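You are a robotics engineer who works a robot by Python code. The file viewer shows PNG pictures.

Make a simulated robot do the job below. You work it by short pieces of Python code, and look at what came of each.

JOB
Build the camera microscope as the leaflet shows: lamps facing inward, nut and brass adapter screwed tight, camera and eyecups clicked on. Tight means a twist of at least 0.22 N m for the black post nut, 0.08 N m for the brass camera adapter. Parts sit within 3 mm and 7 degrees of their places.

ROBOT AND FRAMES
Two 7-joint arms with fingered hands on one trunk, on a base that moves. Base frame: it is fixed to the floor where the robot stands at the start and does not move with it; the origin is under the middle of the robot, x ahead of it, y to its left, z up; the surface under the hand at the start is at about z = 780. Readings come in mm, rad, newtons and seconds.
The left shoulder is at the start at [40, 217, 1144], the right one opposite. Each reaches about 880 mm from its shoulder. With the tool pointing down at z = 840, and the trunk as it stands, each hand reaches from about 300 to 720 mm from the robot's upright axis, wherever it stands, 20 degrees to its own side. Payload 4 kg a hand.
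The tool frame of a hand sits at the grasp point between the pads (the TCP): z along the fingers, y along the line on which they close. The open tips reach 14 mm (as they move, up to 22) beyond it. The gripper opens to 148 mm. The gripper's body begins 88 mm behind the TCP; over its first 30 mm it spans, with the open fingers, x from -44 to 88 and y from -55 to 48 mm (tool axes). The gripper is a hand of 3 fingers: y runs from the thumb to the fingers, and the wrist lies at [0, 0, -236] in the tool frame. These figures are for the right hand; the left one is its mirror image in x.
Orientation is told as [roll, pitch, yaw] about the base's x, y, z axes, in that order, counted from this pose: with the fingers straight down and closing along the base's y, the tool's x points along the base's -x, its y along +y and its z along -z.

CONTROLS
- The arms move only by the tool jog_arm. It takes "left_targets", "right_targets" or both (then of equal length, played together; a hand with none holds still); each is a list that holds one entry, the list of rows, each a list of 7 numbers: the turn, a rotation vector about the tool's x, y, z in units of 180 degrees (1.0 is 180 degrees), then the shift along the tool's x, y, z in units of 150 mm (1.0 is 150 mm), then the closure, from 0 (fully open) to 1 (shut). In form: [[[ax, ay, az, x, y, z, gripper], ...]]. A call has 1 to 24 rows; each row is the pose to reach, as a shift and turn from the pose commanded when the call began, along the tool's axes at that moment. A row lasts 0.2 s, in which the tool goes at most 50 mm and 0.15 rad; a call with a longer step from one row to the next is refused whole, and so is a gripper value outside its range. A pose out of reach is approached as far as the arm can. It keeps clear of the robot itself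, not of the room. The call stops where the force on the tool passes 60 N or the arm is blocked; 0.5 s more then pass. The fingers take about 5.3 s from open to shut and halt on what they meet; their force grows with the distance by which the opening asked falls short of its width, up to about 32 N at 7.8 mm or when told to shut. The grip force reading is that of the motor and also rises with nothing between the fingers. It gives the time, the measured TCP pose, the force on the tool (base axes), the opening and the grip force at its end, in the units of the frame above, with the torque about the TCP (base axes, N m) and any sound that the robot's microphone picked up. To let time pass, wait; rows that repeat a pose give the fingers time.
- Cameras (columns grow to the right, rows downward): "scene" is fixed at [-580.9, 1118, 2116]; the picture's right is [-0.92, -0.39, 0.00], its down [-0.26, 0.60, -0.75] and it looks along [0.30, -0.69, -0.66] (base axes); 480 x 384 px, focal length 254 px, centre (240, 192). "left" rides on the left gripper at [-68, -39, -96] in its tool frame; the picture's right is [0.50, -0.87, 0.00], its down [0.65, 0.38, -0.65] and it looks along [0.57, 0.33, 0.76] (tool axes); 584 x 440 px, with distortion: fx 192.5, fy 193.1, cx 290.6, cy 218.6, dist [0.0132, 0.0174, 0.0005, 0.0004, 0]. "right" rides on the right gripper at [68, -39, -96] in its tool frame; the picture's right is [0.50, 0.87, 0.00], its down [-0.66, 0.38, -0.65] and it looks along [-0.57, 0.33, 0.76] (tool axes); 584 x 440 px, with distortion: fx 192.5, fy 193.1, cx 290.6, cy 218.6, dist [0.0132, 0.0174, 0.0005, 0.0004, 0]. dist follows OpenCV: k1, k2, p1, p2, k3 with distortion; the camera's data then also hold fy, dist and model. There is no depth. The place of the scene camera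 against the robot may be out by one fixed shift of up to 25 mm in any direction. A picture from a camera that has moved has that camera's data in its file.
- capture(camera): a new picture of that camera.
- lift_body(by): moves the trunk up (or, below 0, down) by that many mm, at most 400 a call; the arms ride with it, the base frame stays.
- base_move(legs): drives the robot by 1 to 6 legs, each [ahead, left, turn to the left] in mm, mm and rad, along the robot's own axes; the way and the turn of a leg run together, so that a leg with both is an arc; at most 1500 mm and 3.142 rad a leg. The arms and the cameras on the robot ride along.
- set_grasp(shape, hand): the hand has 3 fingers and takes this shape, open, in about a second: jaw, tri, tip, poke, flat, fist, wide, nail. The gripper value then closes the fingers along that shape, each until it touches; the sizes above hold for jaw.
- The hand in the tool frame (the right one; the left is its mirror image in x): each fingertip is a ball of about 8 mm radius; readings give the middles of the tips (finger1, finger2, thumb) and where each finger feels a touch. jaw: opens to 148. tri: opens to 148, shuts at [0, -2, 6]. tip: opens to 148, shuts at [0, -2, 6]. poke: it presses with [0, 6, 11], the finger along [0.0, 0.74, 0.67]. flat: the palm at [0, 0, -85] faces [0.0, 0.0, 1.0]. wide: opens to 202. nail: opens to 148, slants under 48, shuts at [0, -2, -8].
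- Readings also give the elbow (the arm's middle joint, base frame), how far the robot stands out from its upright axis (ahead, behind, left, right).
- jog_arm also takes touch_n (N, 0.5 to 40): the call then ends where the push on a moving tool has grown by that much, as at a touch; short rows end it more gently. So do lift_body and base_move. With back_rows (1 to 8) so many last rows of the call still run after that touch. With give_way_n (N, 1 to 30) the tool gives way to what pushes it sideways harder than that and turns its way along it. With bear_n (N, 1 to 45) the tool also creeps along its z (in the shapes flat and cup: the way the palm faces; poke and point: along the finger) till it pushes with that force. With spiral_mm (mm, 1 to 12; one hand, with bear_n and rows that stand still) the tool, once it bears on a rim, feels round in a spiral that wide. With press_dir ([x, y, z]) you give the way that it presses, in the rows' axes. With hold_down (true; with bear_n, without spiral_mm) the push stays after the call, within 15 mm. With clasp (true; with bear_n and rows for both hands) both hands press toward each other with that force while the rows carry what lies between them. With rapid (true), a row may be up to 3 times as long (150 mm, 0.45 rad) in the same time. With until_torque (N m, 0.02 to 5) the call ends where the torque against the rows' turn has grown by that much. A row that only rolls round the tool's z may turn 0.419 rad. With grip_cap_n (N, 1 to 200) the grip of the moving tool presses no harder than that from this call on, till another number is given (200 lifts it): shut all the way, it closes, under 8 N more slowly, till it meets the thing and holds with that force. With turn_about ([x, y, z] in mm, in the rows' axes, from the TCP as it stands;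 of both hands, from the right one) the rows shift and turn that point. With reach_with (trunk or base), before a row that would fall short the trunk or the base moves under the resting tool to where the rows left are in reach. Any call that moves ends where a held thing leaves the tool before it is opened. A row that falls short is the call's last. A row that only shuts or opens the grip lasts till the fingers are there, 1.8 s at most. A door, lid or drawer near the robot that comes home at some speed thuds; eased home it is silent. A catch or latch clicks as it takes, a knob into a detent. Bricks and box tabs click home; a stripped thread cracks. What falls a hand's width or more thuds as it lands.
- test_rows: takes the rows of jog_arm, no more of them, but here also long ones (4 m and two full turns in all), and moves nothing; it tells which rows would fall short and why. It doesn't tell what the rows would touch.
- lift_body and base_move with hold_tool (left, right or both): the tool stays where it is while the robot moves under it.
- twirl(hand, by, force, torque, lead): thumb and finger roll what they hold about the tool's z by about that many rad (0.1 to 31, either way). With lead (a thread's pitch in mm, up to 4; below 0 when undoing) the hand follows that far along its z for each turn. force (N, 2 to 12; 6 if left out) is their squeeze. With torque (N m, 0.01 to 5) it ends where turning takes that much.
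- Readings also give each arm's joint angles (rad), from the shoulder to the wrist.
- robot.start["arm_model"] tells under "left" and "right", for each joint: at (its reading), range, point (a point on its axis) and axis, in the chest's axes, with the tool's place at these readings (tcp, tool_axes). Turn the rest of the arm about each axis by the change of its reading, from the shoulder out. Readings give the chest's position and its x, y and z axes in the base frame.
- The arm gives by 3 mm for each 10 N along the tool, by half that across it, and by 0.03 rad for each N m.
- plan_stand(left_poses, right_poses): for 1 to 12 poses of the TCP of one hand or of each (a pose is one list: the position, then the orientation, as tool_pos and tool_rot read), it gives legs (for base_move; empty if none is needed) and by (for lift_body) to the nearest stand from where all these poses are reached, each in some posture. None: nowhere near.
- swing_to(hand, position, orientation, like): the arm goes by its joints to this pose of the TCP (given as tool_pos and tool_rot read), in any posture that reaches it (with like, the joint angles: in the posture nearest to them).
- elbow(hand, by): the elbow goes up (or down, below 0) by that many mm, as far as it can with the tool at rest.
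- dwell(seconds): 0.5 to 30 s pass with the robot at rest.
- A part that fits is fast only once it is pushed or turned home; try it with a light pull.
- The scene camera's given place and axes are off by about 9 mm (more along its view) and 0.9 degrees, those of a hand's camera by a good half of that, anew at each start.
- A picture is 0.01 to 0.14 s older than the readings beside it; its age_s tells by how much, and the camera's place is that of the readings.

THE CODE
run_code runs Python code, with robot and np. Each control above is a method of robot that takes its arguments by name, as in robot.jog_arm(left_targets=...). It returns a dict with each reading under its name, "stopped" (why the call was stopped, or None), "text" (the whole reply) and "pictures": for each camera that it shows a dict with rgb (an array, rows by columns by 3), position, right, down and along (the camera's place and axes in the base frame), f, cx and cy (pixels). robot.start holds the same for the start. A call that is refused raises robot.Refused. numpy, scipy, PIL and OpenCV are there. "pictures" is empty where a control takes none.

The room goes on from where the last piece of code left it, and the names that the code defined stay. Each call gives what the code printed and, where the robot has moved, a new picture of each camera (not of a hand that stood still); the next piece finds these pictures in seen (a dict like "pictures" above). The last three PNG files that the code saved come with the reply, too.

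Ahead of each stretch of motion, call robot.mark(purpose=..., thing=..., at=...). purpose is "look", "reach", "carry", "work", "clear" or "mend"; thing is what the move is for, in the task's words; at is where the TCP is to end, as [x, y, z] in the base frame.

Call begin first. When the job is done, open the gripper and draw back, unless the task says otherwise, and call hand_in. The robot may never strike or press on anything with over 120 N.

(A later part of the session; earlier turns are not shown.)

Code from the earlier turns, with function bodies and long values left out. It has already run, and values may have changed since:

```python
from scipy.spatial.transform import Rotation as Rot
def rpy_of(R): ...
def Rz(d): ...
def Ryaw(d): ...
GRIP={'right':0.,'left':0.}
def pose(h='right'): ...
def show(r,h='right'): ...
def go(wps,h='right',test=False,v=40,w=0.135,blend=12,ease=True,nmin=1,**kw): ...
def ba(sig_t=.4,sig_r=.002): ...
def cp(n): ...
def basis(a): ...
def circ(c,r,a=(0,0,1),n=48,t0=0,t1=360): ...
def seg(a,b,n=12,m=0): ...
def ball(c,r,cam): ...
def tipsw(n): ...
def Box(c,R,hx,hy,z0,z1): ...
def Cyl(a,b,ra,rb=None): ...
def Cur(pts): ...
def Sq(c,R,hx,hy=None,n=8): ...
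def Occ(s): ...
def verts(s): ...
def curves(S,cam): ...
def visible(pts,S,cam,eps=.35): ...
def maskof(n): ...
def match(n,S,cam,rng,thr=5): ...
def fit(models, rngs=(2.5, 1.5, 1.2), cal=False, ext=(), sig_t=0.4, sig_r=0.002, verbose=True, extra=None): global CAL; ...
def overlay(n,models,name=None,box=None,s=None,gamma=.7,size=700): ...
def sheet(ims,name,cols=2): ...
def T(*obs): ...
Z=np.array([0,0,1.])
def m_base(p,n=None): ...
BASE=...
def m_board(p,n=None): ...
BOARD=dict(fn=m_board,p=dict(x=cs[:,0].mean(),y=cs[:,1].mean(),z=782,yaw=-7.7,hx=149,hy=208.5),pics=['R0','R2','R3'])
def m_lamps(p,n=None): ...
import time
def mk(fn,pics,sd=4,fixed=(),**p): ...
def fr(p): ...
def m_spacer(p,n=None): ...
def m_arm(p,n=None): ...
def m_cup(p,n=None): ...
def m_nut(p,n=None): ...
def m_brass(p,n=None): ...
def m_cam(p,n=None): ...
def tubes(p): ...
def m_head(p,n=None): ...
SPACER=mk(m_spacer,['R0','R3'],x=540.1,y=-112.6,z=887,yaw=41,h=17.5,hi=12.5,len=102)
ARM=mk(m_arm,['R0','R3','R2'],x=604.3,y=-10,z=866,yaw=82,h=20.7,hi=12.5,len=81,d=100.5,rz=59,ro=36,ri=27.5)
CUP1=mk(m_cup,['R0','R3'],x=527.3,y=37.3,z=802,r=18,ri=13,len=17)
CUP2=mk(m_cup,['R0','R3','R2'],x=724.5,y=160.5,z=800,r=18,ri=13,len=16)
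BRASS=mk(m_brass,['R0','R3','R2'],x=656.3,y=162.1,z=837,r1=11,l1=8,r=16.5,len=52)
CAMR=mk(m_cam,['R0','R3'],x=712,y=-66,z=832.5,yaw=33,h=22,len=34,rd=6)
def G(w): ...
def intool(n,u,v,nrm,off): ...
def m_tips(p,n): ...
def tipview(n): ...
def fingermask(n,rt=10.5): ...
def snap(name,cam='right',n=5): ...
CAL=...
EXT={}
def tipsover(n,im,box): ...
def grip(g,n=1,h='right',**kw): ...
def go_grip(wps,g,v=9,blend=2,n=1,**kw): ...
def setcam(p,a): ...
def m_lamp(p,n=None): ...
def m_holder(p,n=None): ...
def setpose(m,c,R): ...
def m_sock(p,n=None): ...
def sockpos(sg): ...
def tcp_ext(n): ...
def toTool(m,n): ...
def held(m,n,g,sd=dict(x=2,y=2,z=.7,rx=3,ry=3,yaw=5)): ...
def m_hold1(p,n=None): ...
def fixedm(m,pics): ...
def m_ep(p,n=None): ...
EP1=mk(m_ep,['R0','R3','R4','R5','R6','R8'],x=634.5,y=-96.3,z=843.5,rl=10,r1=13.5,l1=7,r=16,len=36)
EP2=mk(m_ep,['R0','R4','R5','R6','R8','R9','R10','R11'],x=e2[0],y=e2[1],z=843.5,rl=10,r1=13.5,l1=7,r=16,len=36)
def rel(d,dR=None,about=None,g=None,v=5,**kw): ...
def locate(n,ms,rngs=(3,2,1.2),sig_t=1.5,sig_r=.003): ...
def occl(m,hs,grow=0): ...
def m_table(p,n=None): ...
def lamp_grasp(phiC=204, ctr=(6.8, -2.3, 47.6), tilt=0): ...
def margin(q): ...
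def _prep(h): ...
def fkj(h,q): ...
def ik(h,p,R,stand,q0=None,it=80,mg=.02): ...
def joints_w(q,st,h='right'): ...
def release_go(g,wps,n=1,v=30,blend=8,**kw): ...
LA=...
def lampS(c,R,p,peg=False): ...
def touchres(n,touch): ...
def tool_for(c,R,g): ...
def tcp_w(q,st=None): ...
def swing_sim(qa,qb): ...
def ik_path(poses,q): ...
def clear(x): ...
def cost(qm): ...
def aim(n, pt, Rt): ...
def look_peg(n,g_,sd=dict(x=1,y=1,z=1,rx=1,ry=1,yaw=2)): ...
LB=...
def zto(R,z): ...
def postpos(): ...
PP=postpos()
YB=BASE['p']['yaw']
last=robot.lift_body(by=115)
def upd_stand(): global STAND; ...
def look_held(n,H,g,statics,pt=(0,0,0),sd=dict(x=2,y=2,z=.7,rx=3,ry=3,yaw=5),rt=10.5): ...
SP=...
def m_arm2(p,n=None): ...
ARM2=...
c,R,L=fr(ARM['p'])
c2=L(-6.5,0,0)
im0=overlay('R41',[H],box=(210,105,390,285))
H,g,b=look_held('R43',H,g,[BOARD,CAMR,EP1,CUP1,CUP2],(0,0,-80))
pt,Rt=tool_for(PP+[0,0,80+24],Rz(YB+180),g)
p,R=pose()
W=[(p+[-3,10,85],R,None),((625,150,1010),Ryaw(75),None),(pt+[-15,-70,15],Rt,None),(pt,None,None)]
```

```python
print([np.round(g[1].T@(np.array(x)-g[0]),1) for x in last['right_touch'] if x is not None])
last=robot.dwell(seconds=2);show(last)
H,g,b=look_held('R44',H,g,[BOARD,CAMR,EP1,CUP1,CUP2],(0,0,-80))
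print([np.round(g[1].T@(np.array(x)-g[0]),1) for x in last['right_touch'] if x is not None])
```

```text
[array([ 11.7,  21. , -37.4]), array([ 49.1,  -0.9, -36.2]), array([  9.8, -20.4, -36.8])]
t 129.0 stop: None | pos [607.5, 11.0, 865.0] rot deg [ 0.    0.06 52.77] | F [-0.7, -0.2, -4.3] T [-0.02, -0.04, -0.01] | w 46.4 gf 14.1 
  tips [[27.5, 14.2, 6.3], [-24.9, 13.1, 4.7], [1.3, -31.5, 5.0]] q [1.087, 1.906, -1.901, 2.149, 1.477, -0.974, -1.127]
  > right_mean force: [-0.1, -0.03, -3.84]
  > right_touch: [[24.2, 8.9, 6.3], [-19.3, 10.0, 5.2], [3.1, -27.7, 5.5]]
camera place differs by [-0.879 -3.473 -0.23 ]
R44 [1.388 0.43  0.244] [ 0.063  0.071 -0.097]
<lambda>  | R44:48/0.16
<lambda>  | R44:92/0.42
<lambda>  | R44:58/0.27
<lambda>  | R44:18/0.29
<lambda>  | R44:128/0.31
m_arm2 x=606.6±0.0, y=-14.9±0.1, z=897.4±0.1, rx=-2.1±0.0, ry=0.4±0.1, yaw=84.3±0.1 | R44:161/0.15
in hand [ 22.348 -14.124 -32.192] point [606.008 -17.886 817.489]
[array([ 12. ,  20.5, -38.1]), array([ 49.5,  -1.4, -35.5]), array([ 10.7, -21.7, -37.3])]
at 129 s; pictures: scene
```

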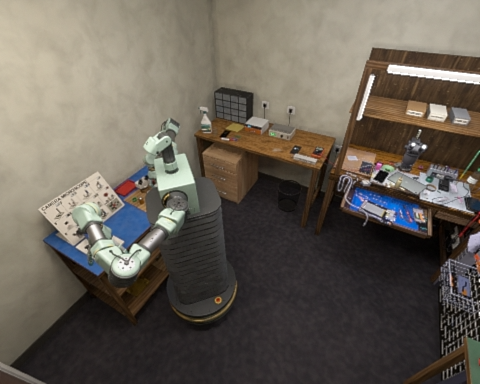

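```python
pt,Rt=tool_for(PP+[0,0,80+24],Rz(YB+180),g)
p,R=pose()
W=[(p+[-3,10,80],R,None),((625,150,1010),Ryaw(75),None),(pt+[-15,-70,15],Rt,None),(pt,None,None)]
r=go(W,v=36,w=.12,blend=20)
H,g,b=look_held('R45',H,g,[BASE,SP,LA,LB],(0,0,-80));print(PP-b)
print([np.round(g[1].T@(np.array(x)-g[0]),1) for x in last['right_touch'] if x is not None])
sheet([overlay('R45',[BASE,SP,LA,LB],box=(200,60,420,280)),overlay('R45',[H],box=(210,105,390,285))],'a.png')
```

```text
t 133.8 stop: None | pos [701.8, 576.4, 1049.0] rot deg [  1.2   -1.83 143.41] | F [0.4, 0.3, -3.7] T [0.04, 0.01, 0.01] | w 46.2 gf 14.0 
  tips [[25.9, 14.0, 4.8], [-25.2, 13.1, 6.4], [1.3, -31.5, 5.0]] q [1.381, 0.41, -1.068, 1.199, 2.203, -2.421, -1.695]
  > right_touch: [[24.3, 8.7, 5.2], [-20.3, 10.5, 5.4], [2.8, -27.2, 5.1]]
  > right joints allow a turn about the tool's z of: [5.411, -1.571]
camera place differs by [ 4.274 -1.934 -1.01 ]
R45 [2.413 1.445 2.307] [-0.018  0.335 -0.052]
<lambda>  | R45:70/0.15
<lambda>  | R45:74/0.22
<lambda>  | 
<lambda>  | 
m_arm2 x=729.7±0.1, y=576.2±0.0, z=1082.8±0.1, rx=-0.6±0.1, ry=-2.4±0.0, yaw=175.0±0.1 | R45:144/0.19
in hand [ 20.252 -13.089 -32.568] point [ 733.071  575.405 1002.857]
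[ -6.714  -5.074 -26.939]
[array([ 11.2,  20.5, -37. ]), array([ 50. ,  -1.3, -33.7]), array([ 10.7, -21.3, -36.8])]
at 134 s; pictures: scene, right, a.png
```

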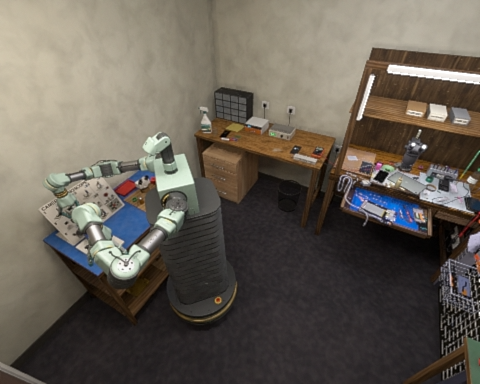

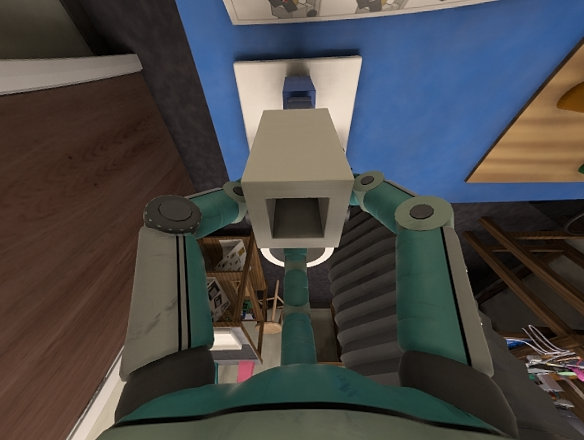

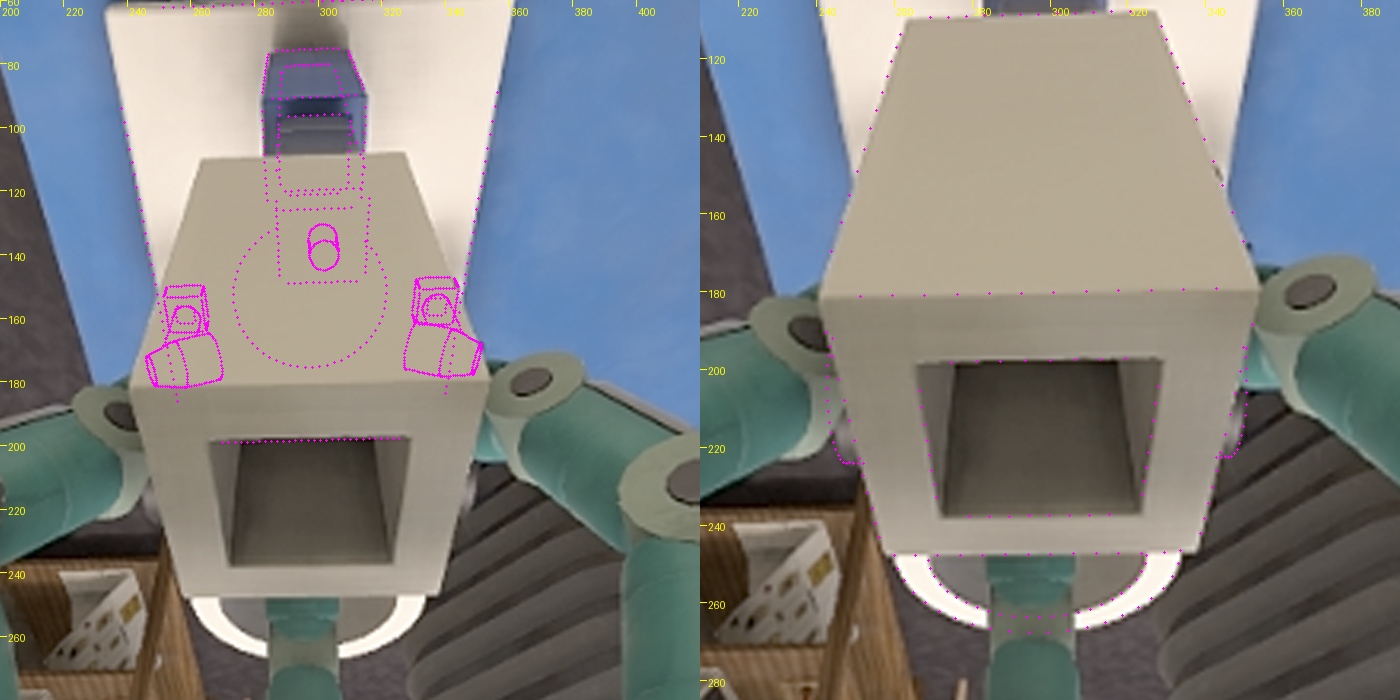

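```python
H['p']['ry']-=.6;H['p']['x']-=.3;fit([H],rngs=(3,2.5,2,1.2));g=toTool(H,'R45')
locate('R45',[occl(BASE,[H,SP]),occl(SP,[H]),BOARD,BRASS]);H=held(H,'R45',g)
pt,Rt=tool_for(PP+[0,0,80+3],Rz(YB+180),g);a,A=aim('R45',pt,Rt)
go([(a+[0,0,15],A,None),(a,A,None)],v=8,blend=2)
H,g,b=look_held('R46',H,g,[BASE,SP,BOARD,BRASS],(0,0,-80));print(PP-b)
print([np.round(g[1].T@(np.array(x)-g[0]),1) for x in last['right_touch'] if x is not None])
sheet([overlay('R46',[BASE,SP],box=(220,40,380,200)),overlay('R46',[H],box=(210,105,390,285))],'a.png')
```

```text
m_arm2 x=729.7±0.1, y=576.2±0.0, z=1082.8±0.1, rx=-0.6±0.1, ry=-2.4±0.0, yaw=174.9±0.1 | R45:144/0.18
R45 [2.058 0.715 1.355] [ 0.192  0.277 -0.02 ]
<lambda>  | R45:91/0.21
<lambda>  | R45:74/0.21
m_board  | R45:49/0.10
m_brass  | R45:24/0.30
t 136.1 stop: None | pos [696.5, 569.6, 1026.4] rot deg [  2.12  -4.07 143.53] | F [0.0, -0.5, -2.6] T [0.0, -0.02, 0.03] | w 45.5 gf 14.0 
  tips [[25.4, 13.8, 6.5], [-25.0, 13.1, 6.5], [1.3, -31.5, 5.0]] q [1.319, 0.431, -1.042, 1.229, 2.178, -2.384, -1.723]
  > right_touch: [[23.2, 9.3, 5.9], [-19.2, 10.4, 4.6], [3.3, -27.5, 5.2]]
  > right joints allow a turn about the tool's z of: [5.411, -1.571]
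camera place differs by [ 2.515 -4.638  0.925]
R46 [1.778 0.589 0.314] [ 0.139  0.216 -0.054]
<lambda>  | R46:142/0.20
<lambda>  | R46:78/0.16
<lambda>  | R46:39/0.09
<lambda>  | 
m_arm2 x=724.7±0.1, y=568.1±0.0, z=1057.2±0.1, rx=0.4±0.1, ry=-0.6±0.0, yaw=175.5±0.1 | R46:143/0.11
in hand [ 20.132 -12.821 -32.642] point [725.576 568.608 977.252]
[ 0.782  1.724 -1.334]
[array([ 12.7,  20.4, -37.5]), array([ 49. ,  -1.2, -32.8]), array([ 10. , -21.4, -37. ])]
at 136 s; pictures: scene, right, a.png
```

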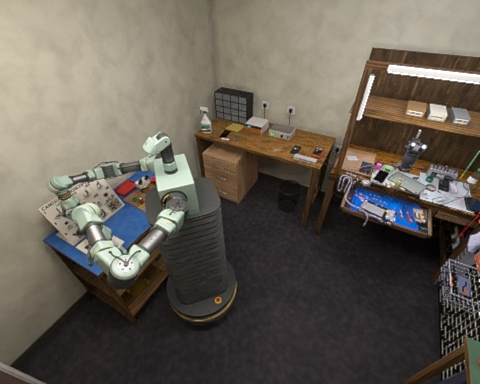

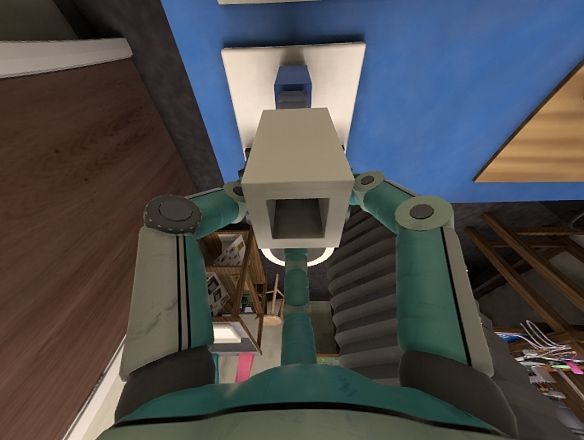

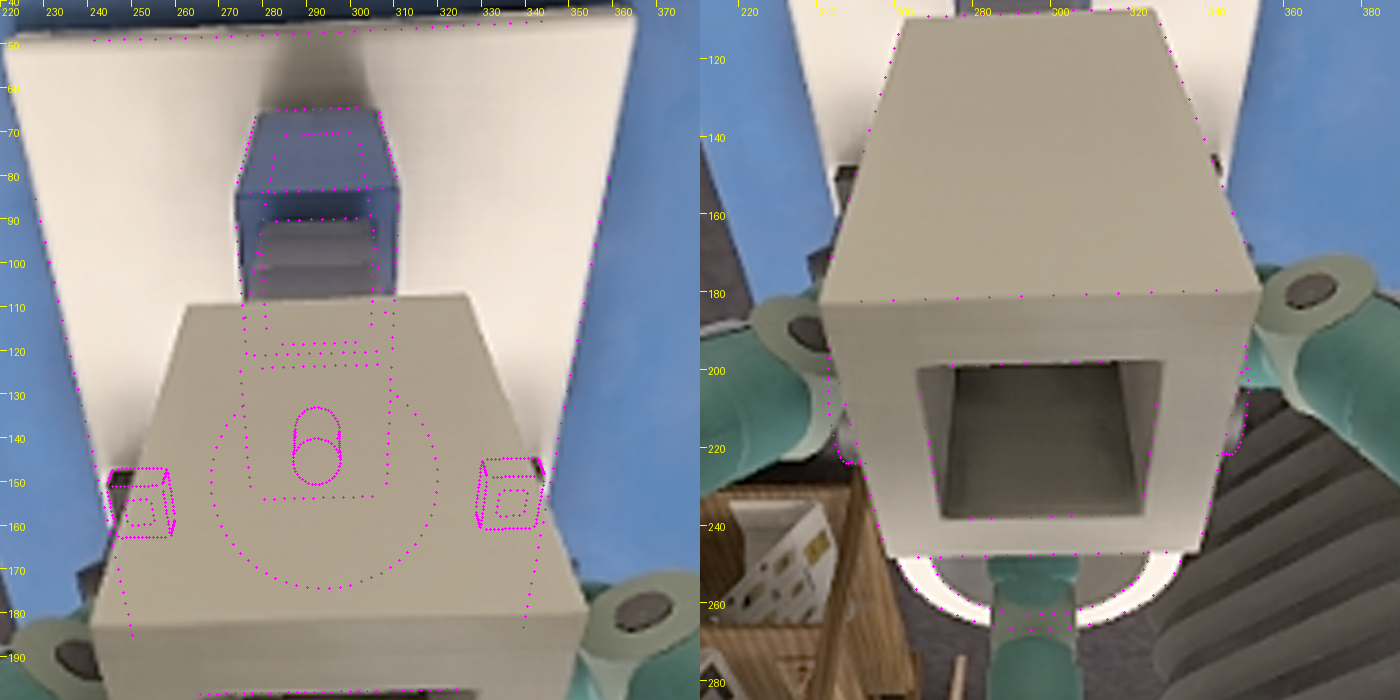

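```python
p,R=pose();dR=Rot.from_euler('xy',[-.3,.8],degrees=True).as_matrix();av=b-tcp_ext('R46')[0];d=np.array([.6,1.7,0])+av-dR@av
r=go([(p+d+[0,0,-.3],dR@R,None),(p+d+[0,0,-22],None,None)],v=3,blend=0,touch_n=6)
H,g,b=look_held('R47',H,g,[BASE,SP,BOARD],(0,0,-80));print(PP-b)
```

```text
t 138.6 stop: None | pos [697.2, 571.8, 1003.6] rot deg [  3.09  -4.53 143.47] | F [0.3, 0.4, -3.6] T [0.0, -0.06, 0.02] | w 45.6 gf 14.8 
  tips [[27.0, 14.3, 6.2], [-25.0, 13.1, 6.5], [1.3, -31.5, 5.0]] q [1.281, 0.41, -1.021, 1.183, 2.128, -2.361, -1.775]
  > right_touch: [[23.8, 9.1, 6.0], [-19.1, 10.1, 5.8], [2.7, -26.4, 5.3]]
  > right joints allow a turn about the tool's z of: [5.585, -1.396]
camera place differs by [ 2.377 -3.03  -0.415]
R47 [2.183 0.237 1.661] [ 0.153  0.328 -0.035]
<lambda>  | R47:144/0.19
<lambda>  | R47:71/0.21
<lambda>  | R47:34/0.10
m_arm2 x=725.9±0.1, y=570.2±0.0, z=1035.6±0.1, rx=-0.1±0.1, ry=-0.7±0.0, yaw=175.7±0.1 | R47:141/0.18
in hand [ 19.699 -12.527 -32.903] point [726.913 570.052 955.636]
[-0.555  0.279 20.282]
at 139 s; pictures: scene, right
```

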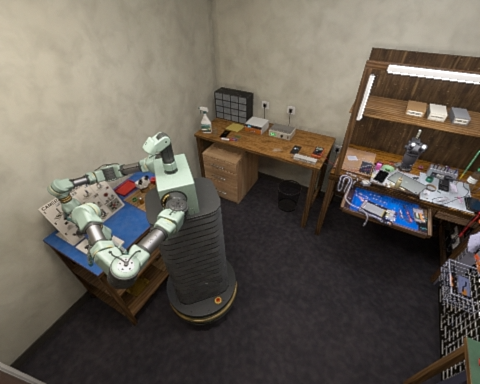

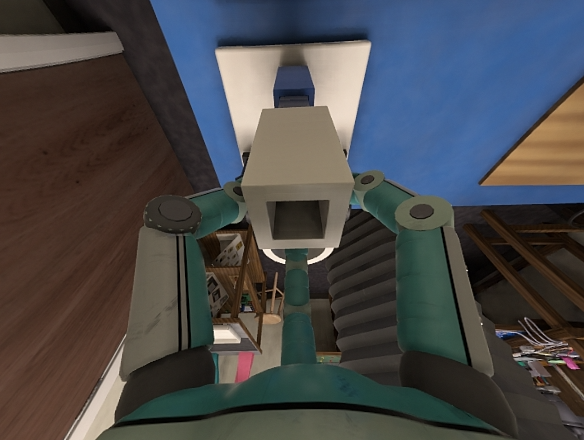

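```python
rel([0,0,-48],v=12)
rel([0,0,-15],v=3,touch_n=6)
H,g,b=look_held('R48',H,g,[BASE,BOARD],(0,0,-80));print(PP-b)
overlay('R48',[BASE,H],'a.png',box=(200,90,400,290),size=900)
```

```text
t 140.1 stop: None | pos [697.1, 571.7, 955.6] rot deg [  3.09  -4.53 143.47] | F [0.2, 0.8, -4.1] T [0.05, -0.02, 0.02] | w 45.7 gf 14.1 
  tips [[27.0, 14.3, 6.2], [-25.0, 13.1, 6.5], [1.3, -31.5, 5.0]] q [1.183, 0.391, -0.976, 1.157, 1.976, -2.278, -1.88]
  > right_touch: [[24.1, 8.8, 6.5], [-18.4, 11.1, 5.1], [2.9, -26.2, 5.1]]
  > right joints allow a turn about the tool's z of: [5.585, -1.222]
t 142.0 stop: stopped in row 7 (right hand): the force on the tool changed by as much as was asked; the commanded pose now lies on the row's line, as far along as the tool got | pos [698.5, 571.7, 946.6] rot deg [  3.09  -4.53 143.47] | F [-1.8, -0.7, -0.5] T [-0.02, 0.01, 0.0] | w 46.1 gf 14.1 
  tips [[25.5, 14.0, 4.5], [-25.6, 13.3, 5.4], [1.3, -31.5, 5.0]] q [1.169, 0.382, -0.967, 1.136, 1.944, -2.258, -1.908]
  > right_touch: [[23.8, 9.8, 5.2], [-20.1, 10.2, 5.3], [3.2, -26.7, 5.2]]
  > right joints allow a turn about the tool's z of: [5.585, -1.222]
  > stopped in row 7 (right hand): the force on the tool changed by as much as was asked; the commanded pose now lies on the row's line, as far along as the tool got
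camera place differs by [ 2.077 -3.63  -0.515]
R48 [-1.43   0.185  2.849] [ 0.329 -0.172  0.044]
<lambda>  | R48:102/0.20
<lambda>  | R48:18/0.11
m_arm2 x=723.4±0.1, y=569.7±0.0, z=980.3±0.1, rx=0.1±0.1, ry=-0.4±0.0, yaw=175.2±0.1 | R48:147/0.20
in hand [ 19.988 -12.337 -33.138] point [723.942 569.863 900.263]
[ 2.416  0.468 75.655]
at 142 s; pictures: scene, right, a.png
```

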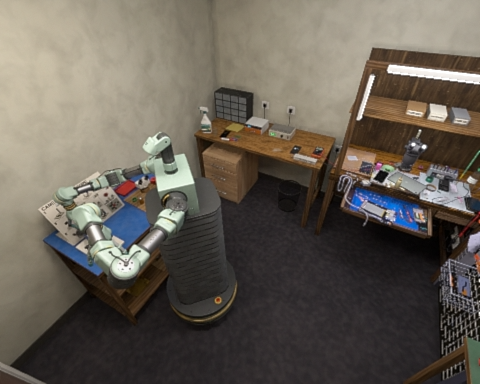

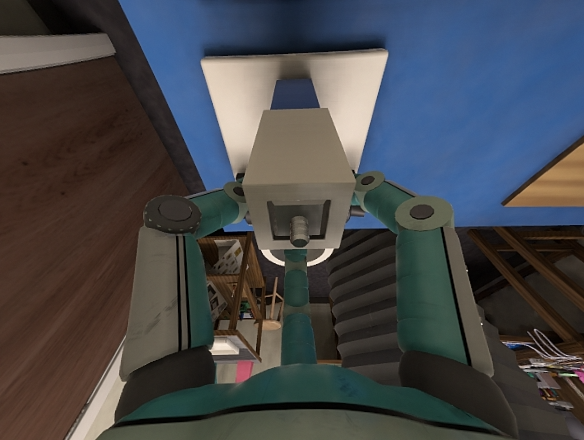

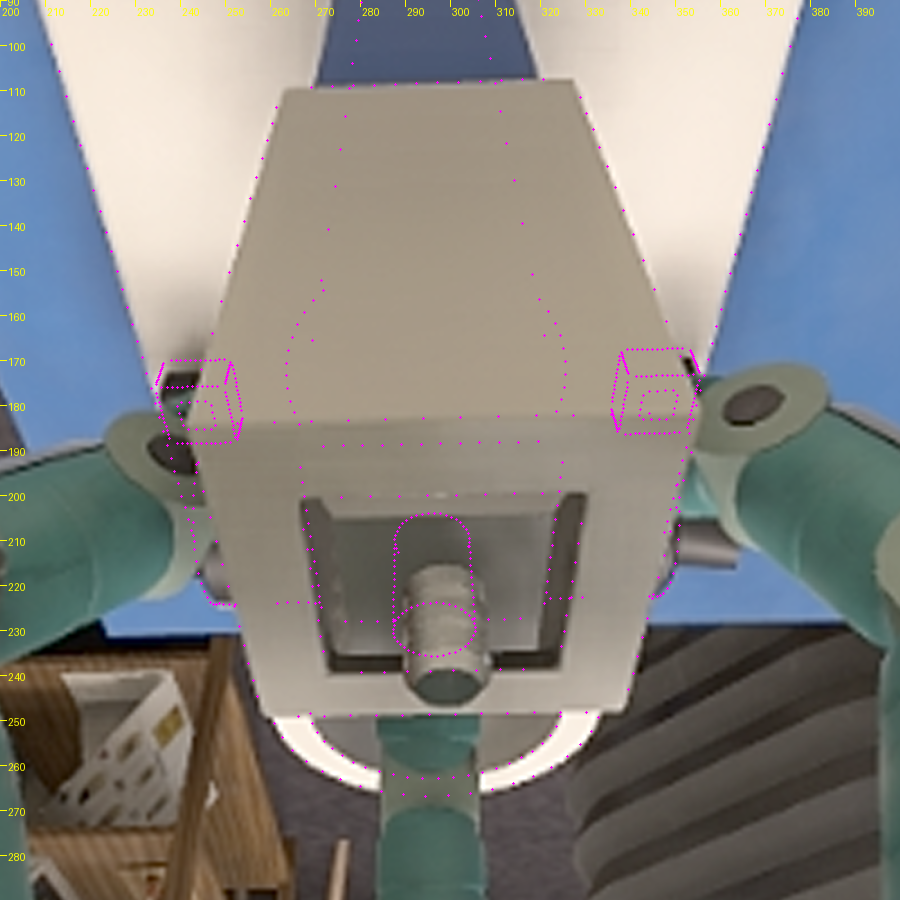

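```python
p,R=pose()
robot.mark(purpose="clear",thing="focus arm",at=[690,550,1035])
release_go(G(66),[(p+[0,0,55],R,None),((690,545,1040),Ryaw(140),None)],v=26)
snap('R49')
AR=dict(fn=m_arm2,p=dict(ARM2['p'],x=PP[0],y=PP[1],z=978.2,yaw=YB+180,rx=0,ry=0),pics=['R49'],sd=dict(x=2,y=2,z=3,yaw=3,rx=1,ry=1))
def statics(*ms): return [occl(m,[o for o in ms if o is not m and o is not BASE]) for m in ms]
locate('R49',statics(BASE,SP,LA,LB,AR)[:4]+[BOARD]);fit([AR],rngs=(3,2,1.2))
def m_nut(p,n=None):
    c,R,L=fr(p); return [Cyl(L(0,0,-p['len']+p['ch']),L(0,0,-p['ch']),p['r']),Cur(circ(c,p['rt'],R@Z))]
NUT=mk(m_nut,['R0','R3','R8','R29','R38','R39','R40'],x=510.5,y=-42,z=805,r=17.3,rt=15.5,ch=1.5,len=19);fit([NUT],rngs=(4,3,2,1.5,1.2))
sheet([overlay('R49',[BASE,AR],box=(220,60,440,280)),overlay('R40',[NUT]),overlay('R8',[NUT])],'a.png')
robot.mark(purpose="reach",thing="black post nut",at=[510,-42,802])
last=robot.set_grasp(shape='tip',hand='right');GRIP['right']=0;show(last)
```

```text
t 144.8 stop: None | pos [691.0, 544.6, 1039.6] rot deg [ -0.17   0.   140.03] | F [0.6, -0.9, 0.2] T [0.0, -0.01, -0.01] | w 66.3 gf 0.1 
  tips [[35.1, 21.5, 5.8], [-35.4, 20.3, 5.6], [0.3, -40.7, 6.2]] q [1.36, 0.525, -1.131, 1.424, 2.215, -2.37, -1.552]
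  > right joints allow a turn about the tool's z of: [5.236, -1.745]
camera place differs by [ 3.729 -2.511 -0.185]
R49 [-0.266 -0.138  0.422] [-0.143  0.158  0.208]
<lambda>  | R49:253/0.30
<lambda>  | R49:31/0.48
<lambda>  | R49:156/0.30
<lambda>  | 
m_board  | R49:50/0.10
m_arm2 x=724.4±0.1, y=570.8±0.1, z=978.0±0.2, yaw=175.3±0.1, rx=-0.3±0.1, ry=-0.8±0.1 | R49:353/0.19
m_nut x=510.8±0.0, y=-40.6±0.0, z=805.6±0.1, r=18.0±0.0, rt=16.0±0.0, ch=2.1±0.1, len=21.2±0.1 | R0:130/0.29 R3:114/0.36 R8:134/0.15 R29:41/0.20 R38:132/0.20 R39:135/0.19 R40:134/0.19
t 145.7 stop: None | pos [690.9, 544.6, 1039.8] rot deg [ -0.11   0.   140.15] | F [-1.3, 0.3, 0.0] T [0.0, -0.01, -0.01] | w 144.6 gf 0.1 
  tips [[70.9, 39.7, 6.7], [-70.2, 40.3, 7.2], [-0.5, -81.7, 5.1]] q [1.36, 0.524, -1.131, 1.424, 2.217, -2.372, -1.552]
at 146 s; pictures: scene, right, a.png
```

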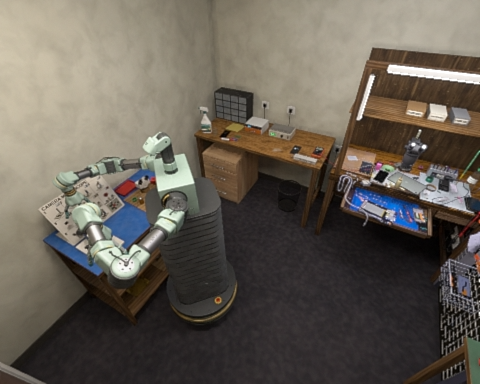

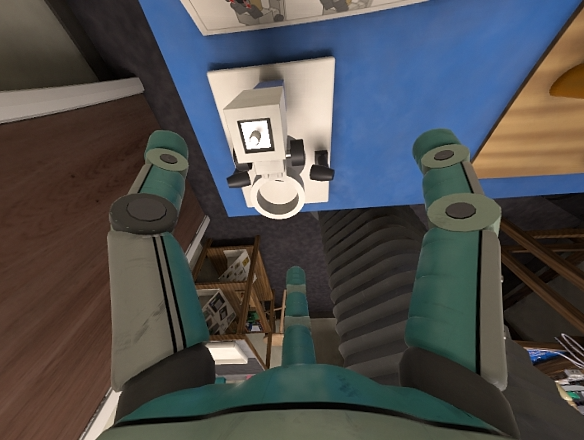

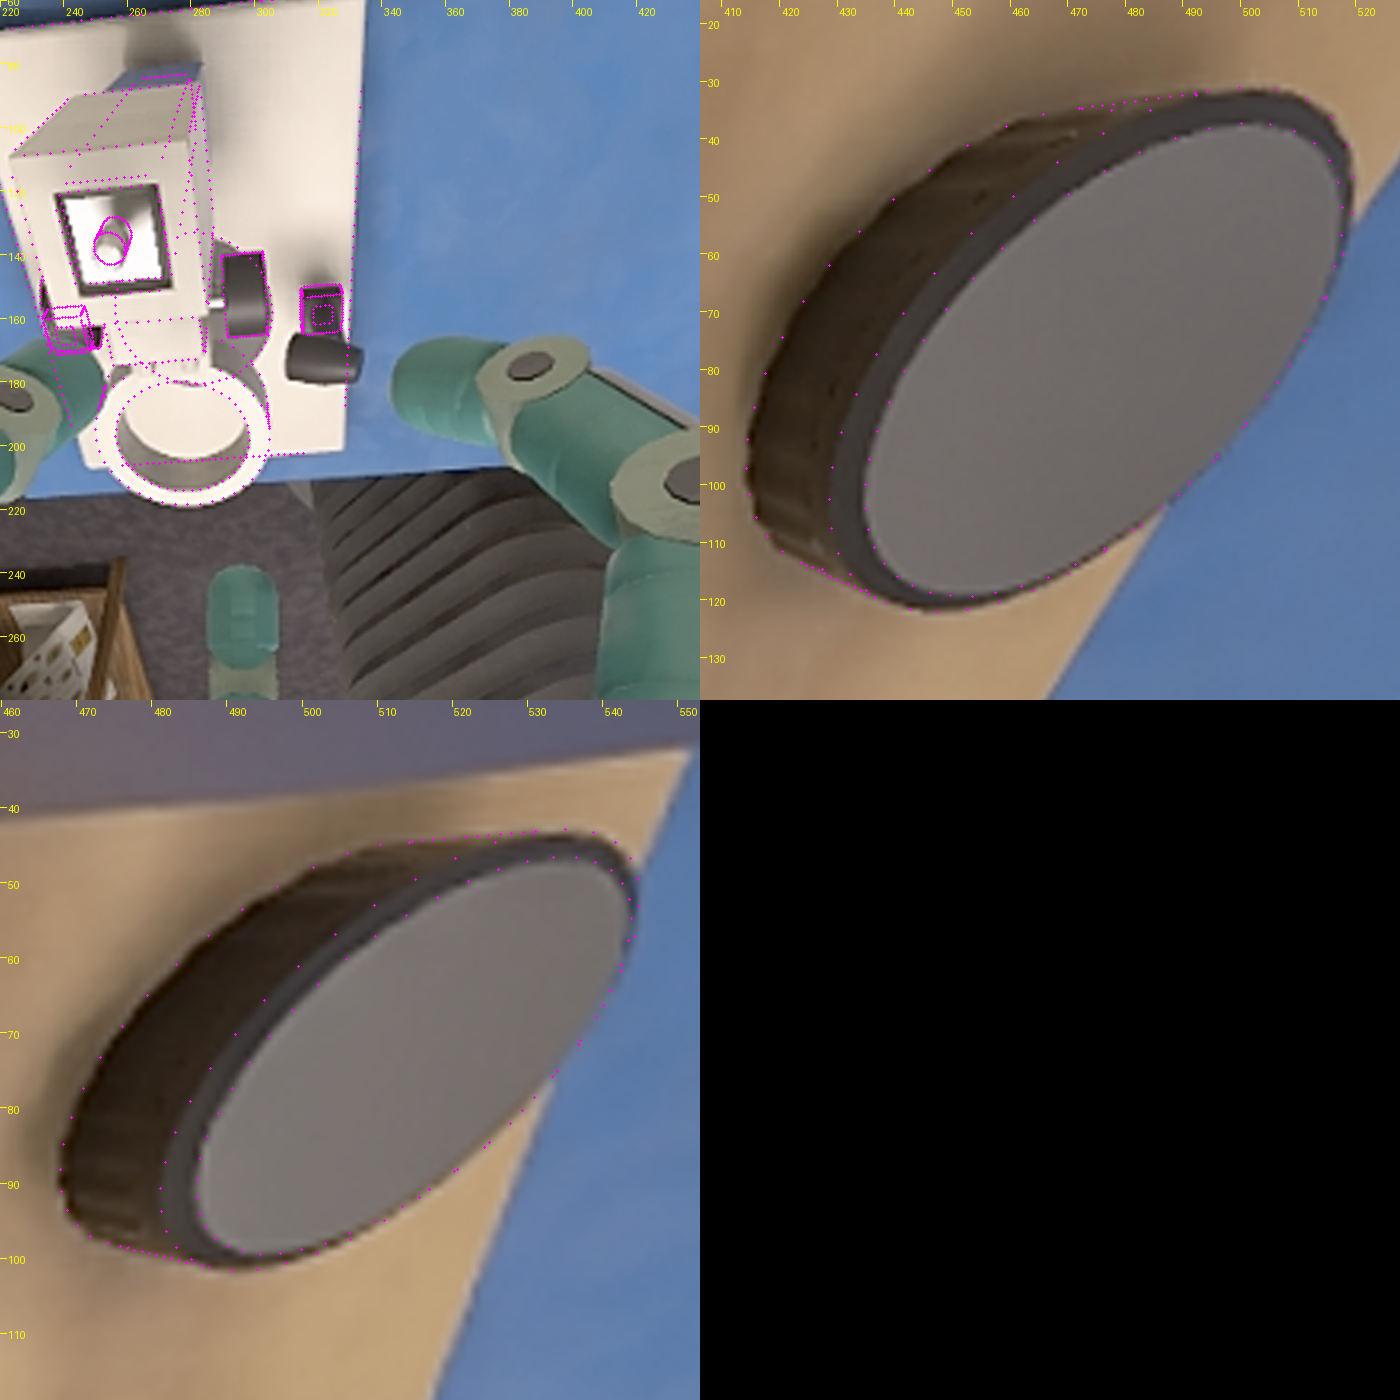

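```python
NC=np.array([NUT['p'][k] for k in 'xyz']);pg=NC+[0,0,-1.6];Rg=Ryaw(135)
W=[((635,150,950),Ryaw(138),G(54)),(pg+[15,10,75],Rg,None),(pg+[0,0,26],Rg,None)]
t=go(W+[(pg,None,None)],test=True)
if 'every row' in t['text']:
    go(W,v=45,blend=20)
    snap('R50');locate('R50',[BOARD,NUT,CUP1,EP1,EP2]);print(tcp_ext('R50')[0]-pg)
    tipsover('R50',overlay('R50',[BOARD,NUT,CUP1,EP1,EP2],box=(150,40,450,300),size=1100),(150,40,450,300)).save('a.png')
```

```text
20 rows: every row is in reach
right fingertips at the last pose, as now bent (base frame): [[531.0, -118.0, 798.0], [431.0, -19.0, 798.0], [567.0, 18.0, 799.0]]
t 150.8 stop: None | pos [510.2, -39.5, 829.7] rot deg [  0.17  -0.06 135.05] | F [0.1, -0.4, 0.4] T [-0.03, -0.03, 0.01] | w 53.4 gf 0.2 
  tips [[29.4, 18.9, 6.3], [-29.9, 16.9, 5.2], [-0.1, -34.9, 5.5]] q [0.761, 1.925, -2.086, 2.236, 0.752, -0.553, -2.197]
  > right joints allow a turn about the tool's z of: [5.76, -2.618]
camera place differs by [ 1.568 -2.294  0.214]
R50 [1.669 0.432 0.37 ] [ 0.404  0.038 -0.224]
m_board  | R50:24/0.11
m_nut  | R50:130/0.11
m_cup  | R50:25/0.35
m_ep  | 
m_ep  | 
[ 1.028  1.576 26.021]
at 151 s; pictures: scene, right, a.png
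```

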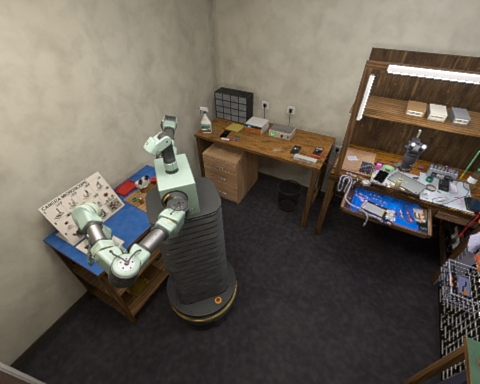

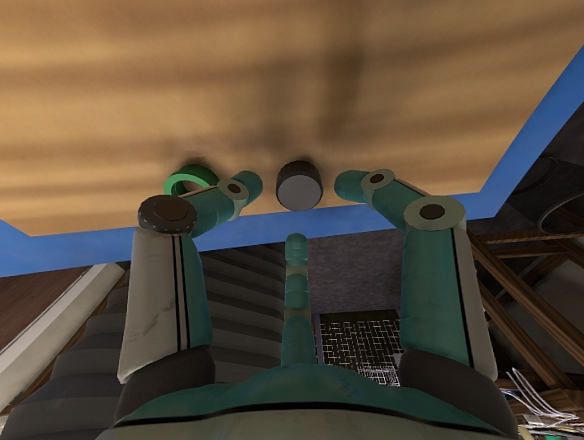

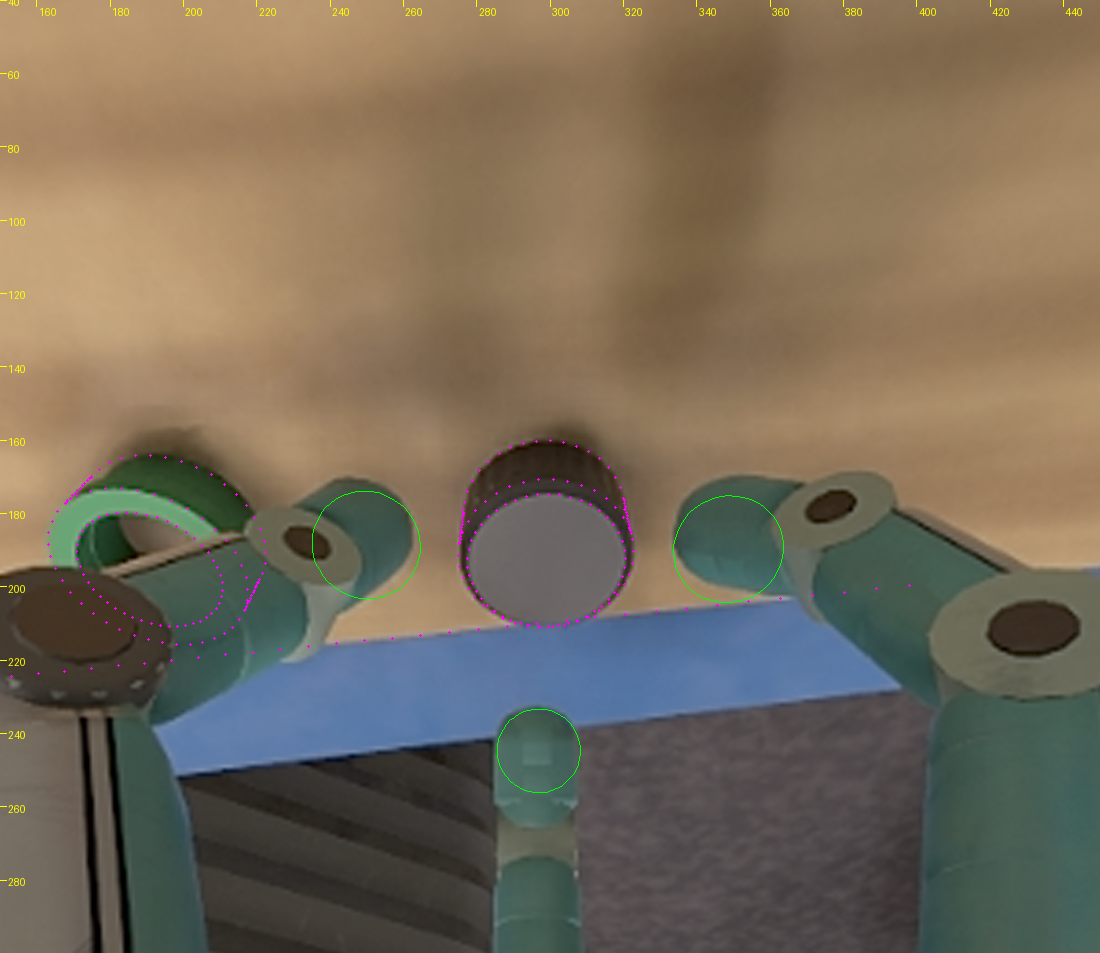

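```python
CAL0=CAL.copy();EXT0={k:v.copy() for k,v in EXT.items()}
import copy
def clone(m,pics,sd=None): return dict(fn=m['fn'],p=dict(m['p']),pics=list(pics),sd=dict(m['sd'] if sd is None else sd))
Bb=clone(BASE,['R1','R2','R12','R13','R15','R16','R23','R24','R27','R28'])
Bo=clone(BOARD,['R0','R2','R3','R4','R5','R8','R9','R17','R19','R29','R38','R50'])
Sp=clone(SPACER,['R0','R3','R8','R17','R29']);Ar=clone(ARM,['R0','R3','R5','R8','R29','R38']);Nu=clone(NUT,['R0','R3','R8','R38','R50']);C1=clone(CUP1,['R0','R3','R8','R29','R50']);C2=clone(CUP2,['R0','R3','R2','R38']);Br=clone(BRASS,['R0','R2','R3','R38']);E2=clone(EP2,['R0','R4','R9','R29'])
MS=[Bb,Bo,Sp,Ar,Nu,C1,C2,Br,E2]
t0=time.time();fit(MS,rngs=(1.5,1.2),cal=True,ext=sorted({n for m in MS for n in m['pics']}),sig_t=.7,sig_r=.0025);print(time.time()-t0,CAL0[:3],np.degrees(CAL0[3:]))
```

```text
CAL [-5.335  0.053 -2.856] [-0.217 -0.29  -0.128] sd [0.238 0.295 0.289] [0.037 0.04  0.04 ]
R0 [-0.933  0.313  0.258] [0.059 0.153 0.041]
R1 [-0.382 -0.104 -0.284] [0.148 0.008 0.121]
R12 [ 1.127  0.168 -0.234] [ 0.193 -0.01   0.141]
R13 [-0.438  0.044 -0.409] [0.293 0.082 0.041]
R15 [ 0.443 -0.248  0.93 ] [0.142 0.041 0.056]
R16 [-0.106 -0.435  0.009] [ 0.143 -0.072  0.042]
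R17 [-0.502 -0.149 -0.112] [-0.012 -0.06   0.031]
R19 [-0.362  0.223  0.237] [0.053 0.02  0.064]
R2 [-0.218  0.226 -0.017] [ 0.087  0.022 -0.072]
R23 [-0.577  0.16  -0.539] [ 0.052 -0.167  0.032]
R24 [0.039 0.873 0.347] [ 0.078 -0.032 -0.196]
R27 [-0.296 -1.328  0.353] [0.074 0.044 0.061]
R28 [0.096 0.701 0.209] [-0.031 -0.041 -0.189]
R29 [0.922 0.238 0.133] [ 0.015  0.169 -0.033]
R3 [ 0.482 -0.156  0.459] [ 0.07   0.023 -0.003]
R38 [ 0.689 -0.296 -0.824] [-0.007 -0.018  0.063]
R4 [ 0.431 -0.791 -0.189] [ 0.054 -0.079 -0.078]
R5 [-0.558  0.221 -0.275] [-0.03   0.208 -0.034]
R50 [ 0.101 -0.018 -0.173] [ 0.13  -0.008 -0.075]
R8 [-0.379  0.385  0.573] [ 0.071  0.095 -0.03 ]
R9 [ 0.577  0.072 -0.698] [-0.02  -0.008 -0.051]
m_base x=626.3±0.3, y=578.4±0.3, z=799.6±0.3, yaw=-4.7±0.0, dx=14.9±0.0, hx=118.9±0.1, hy=89.4±0.0, rd=44.9±0.0, so=10.7±0.0, sh=14.6±0.1, si=5.2±0.1, ph=12.0±0.0, pz=177.5±0.1, st=11.8±0.1, sr=3.7±0.0 | R1:582/0.19 R2:345/0.19 R12:241/0.18 R13:240/0.20 R15:292/0.20 R16:295/0.21 R23:169/0.21 R24:227/0.20 R27:219/0.20 R28:281/0.26
m_board x=636.5±0.2, y=4.5±0.2, z=786.8±0.4, yaw=-7.5±0.0, hx=149.9±0.1, hy=210.2±0.2 | R0:142/0.09 R2:39/0.10 R3:76/0.11 R4:29/0.10 R5:49/0.10 R8:50/0.10 R9:56/0.10 R17:89/0.01 R19:64/0.08 R29:103/0.10 R38:64/0.09 R50:24/0.09
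m_spacer x=541.6±0.3, y=-112.5±0.3, z=887.2±0.4, yaw=41.4±0.1, h=17.8±0.0, hi=12.6±0.0, len=100.0±0.3 | R0:139/0.10 R3:139/0.12 R8:40/0.12 R17:49/0.29 R29:140/0.11
m_arm x=605.7±0.2, y=-8.3±0.2, z=867.1±0.4, yaw=82.4±0.1, h=20.9±0.0, hi=12.7±0.0, len=79.7±0.2, d=100.2±0.1, rz=54.9±0.2, ro=37.1±0.1, ri=28.4±0.1 | R0:242/0.10 R3:223/0.10 R5:117/0.12 R8:123/0.19 R29:112/0.10 R38:205/0.10
m_nut x=510.2±0.3, y=-41.0±0.2, z=806.4±0.4, r=18.0±0.0, rt=16.0±0.0, ch=2.1±0.1, len=21.1±0.2 | R0:131/0.21 R3:118/0.13 R8:133/0.10 R38:132/0.13 R50:130/0.14
m_cup x=528.4±0.2, y=39.4±0.2, z=805.2±0.4, r=19.5±0.0, ri=14.3±0.0, len=15.9±0.2 | R0:134/0.10 R3:116/0.18 R8:125/0.11 R29:133/0.10 R50:30/0.29
m_cup x=724.6±0.3, y=163.2±0.3, z=804.9±0.4, r=19.3±0.1, ri=14.2±0.1, len=15.8±0.3 | R0:124/0.20 R3:135/0.11 R2:44/0.18 R38:130/0.11
m_brass x=656.0±0.3, y=163.7±0.3, z=839.8±0.4, r1=11.4±0.1, l1=7.8±0.2, r=16.8±0.1, len=53.2±0.3 | R0:154/0.18 R2:160/0.17 R3:173/0.28 R38:133/0.13
m_ep x=624.9±0.3, y=-160.9±0.3, z=845.4±0.4, rl=9.9±0.0, r1=13.5±0.0, l1=7.9±0.1, r=16.0±0.0, len=36.1±0.2 | R0:198/0.20 R4:118/0.11 R9:202/0.22 R29:193/0.19
41.627182722091675 [-5.138  0.081 -1.103] [-0.083 -0.214 -0.057]
at 151 s; pictures: none, as the robot has not moved
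```

```python
for m,n_ in ((BASE,Bb),(BOARD,Bo),(SPACER,Sp),(ARM,Ar),(NUT,Nu),(CUP1,C1),(CUP2,C2),(BRASS,Br),(EP2,E2)): m['p'].update(n_['p'])
EP1['p'].update({k:EP2['p'][k] for k in ('rl','r1','l1','r','len','z')},x=633.4,y=-96.7);EP1['pics']=['R0','R3','R4','R5','R8','R38'];CAMR['pics']=['R0','R3','R4','R8','R9','R38']
fit([EP1,CAMR],rngs=(3,2,1.2))
PP=postpos();YB=BASE['p']['yaw'];ZB=BASE['p']['z'];print(PP)
for m,sg in ((LA,-1),(LB,1)): s_=sockpos(sg);m['p'].update(x=s_[0],y=s_[1],z=s_[2]-.3,rx=0,ry=0,yaw=YB-90*sg)
SP['p'].update(x=PP[0],y=PP[1],z=ZB+100,yaw=YB);AR['p'].update(x=PP[0]-.5,y=PP[1],z=ZB+179.8,yaw=YB+180,ry=-.5,rx=0)
EXT['R49']=np.zeros(6)
fit([fixedm(m,['R49']) for m in statics(BASE,SP,LA,LB,AR)[:3]]+[AR],rngs=(3,2,1.2),ext=['R49'],sig_t=1)
locate('R50',[BOARD,NUT,CUP1])
NC=np.array([NUT['p'][k] for k in 'xyz']);pg=NC+[0,0,-1.6]
a,A=aim('R50',pg,Rg)
go([(a+[0,0,14],A,G(48)),(a,A,None)],v=7,blend=2,touch_n=3)
snap('R51');locate('R51',[BOARD,NUT,CUP1]);print(tcp_ext('R51')[0]-pg)
overlay('R49',[BASE,AR],'a.png',box=(220,60,400,240),size=1000)
```

```text
m_ep x=633.4±0.0, y=-96.4±0.0, z=845.4±0.1, rl=10.0±0.0, r1=12.6±0.0, l1=9.1±0.1, r=16.0±0.0, len=36.2±0.2 | R0:201/0.20 R3:206/0.21 R4:116/0.27 R5:180/0.29 R8:194/0.18 R38:75/0.34
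m_cam x=714.8±0.0, y=-63.8±0.0, z=832.9±0.1, yaw=25.7±0.1, h=23.0±0.0, len=35.1±0.1, rd=8.0±0.1 | R0:123/0.25 R3:122/0.27 R4:113/0.35 R8:104/0.28 R9:108/0.21 R38:98/0.59
[725.989 570.173 977.152]
R49 [-0.232 -1.144  2.309] [-0.193 -0.095  0.061]
<lambda>  | R49:241/0.24
<lambda>  | R49:46/0.24
<lambda>  | R49:161/0.37
m_arm2 x=725.7±0.2, y=570.0±0.2, z=981.4±0.3, yaw=175.2±0.1, rx=-0.2±0.1, ry=-1.0±0.1 | R49:353/0.19
R50 [ 0.1   -0.025 -0.157] [ 0.135 -0.024 -0.087]
m_board  | R50:24/0.08
m_nut  | R50:130/0.11
m_cup  | R50:30/0.24
t 152.7 stop: None | pos [509.1, -41.9, 806.0] rot deg [  0.17  -0.06 135.05] | F [0.2, 0.1, -1.1] T [0.01, 0.01, -0.02] | w 49.2 gf 0.1 
  tips [[26.1, 15.9, 6.2], [-28.0, 16.3, 5.5], [0.4, -33.2, 6.5]] q [0.873, 1.862, -2.225, 2.176, 0.674, -0.546, -2.131]
  > right joints allow a turn about the tool's z of: [5.76, -2.443]
camera place differs by [ 2.068 -3.194  0.714]
R51 [ 0.242  0.685 -0.835] [ 0.147 -0.036 -0.124]
m_board  | R51:25/0.08
m_nut  | R51:123/0.12
m_cup  | R51:9/0.31
[-0.823 -0.192  0.385]
at 153 s; pictures: scene, right, a.png
```

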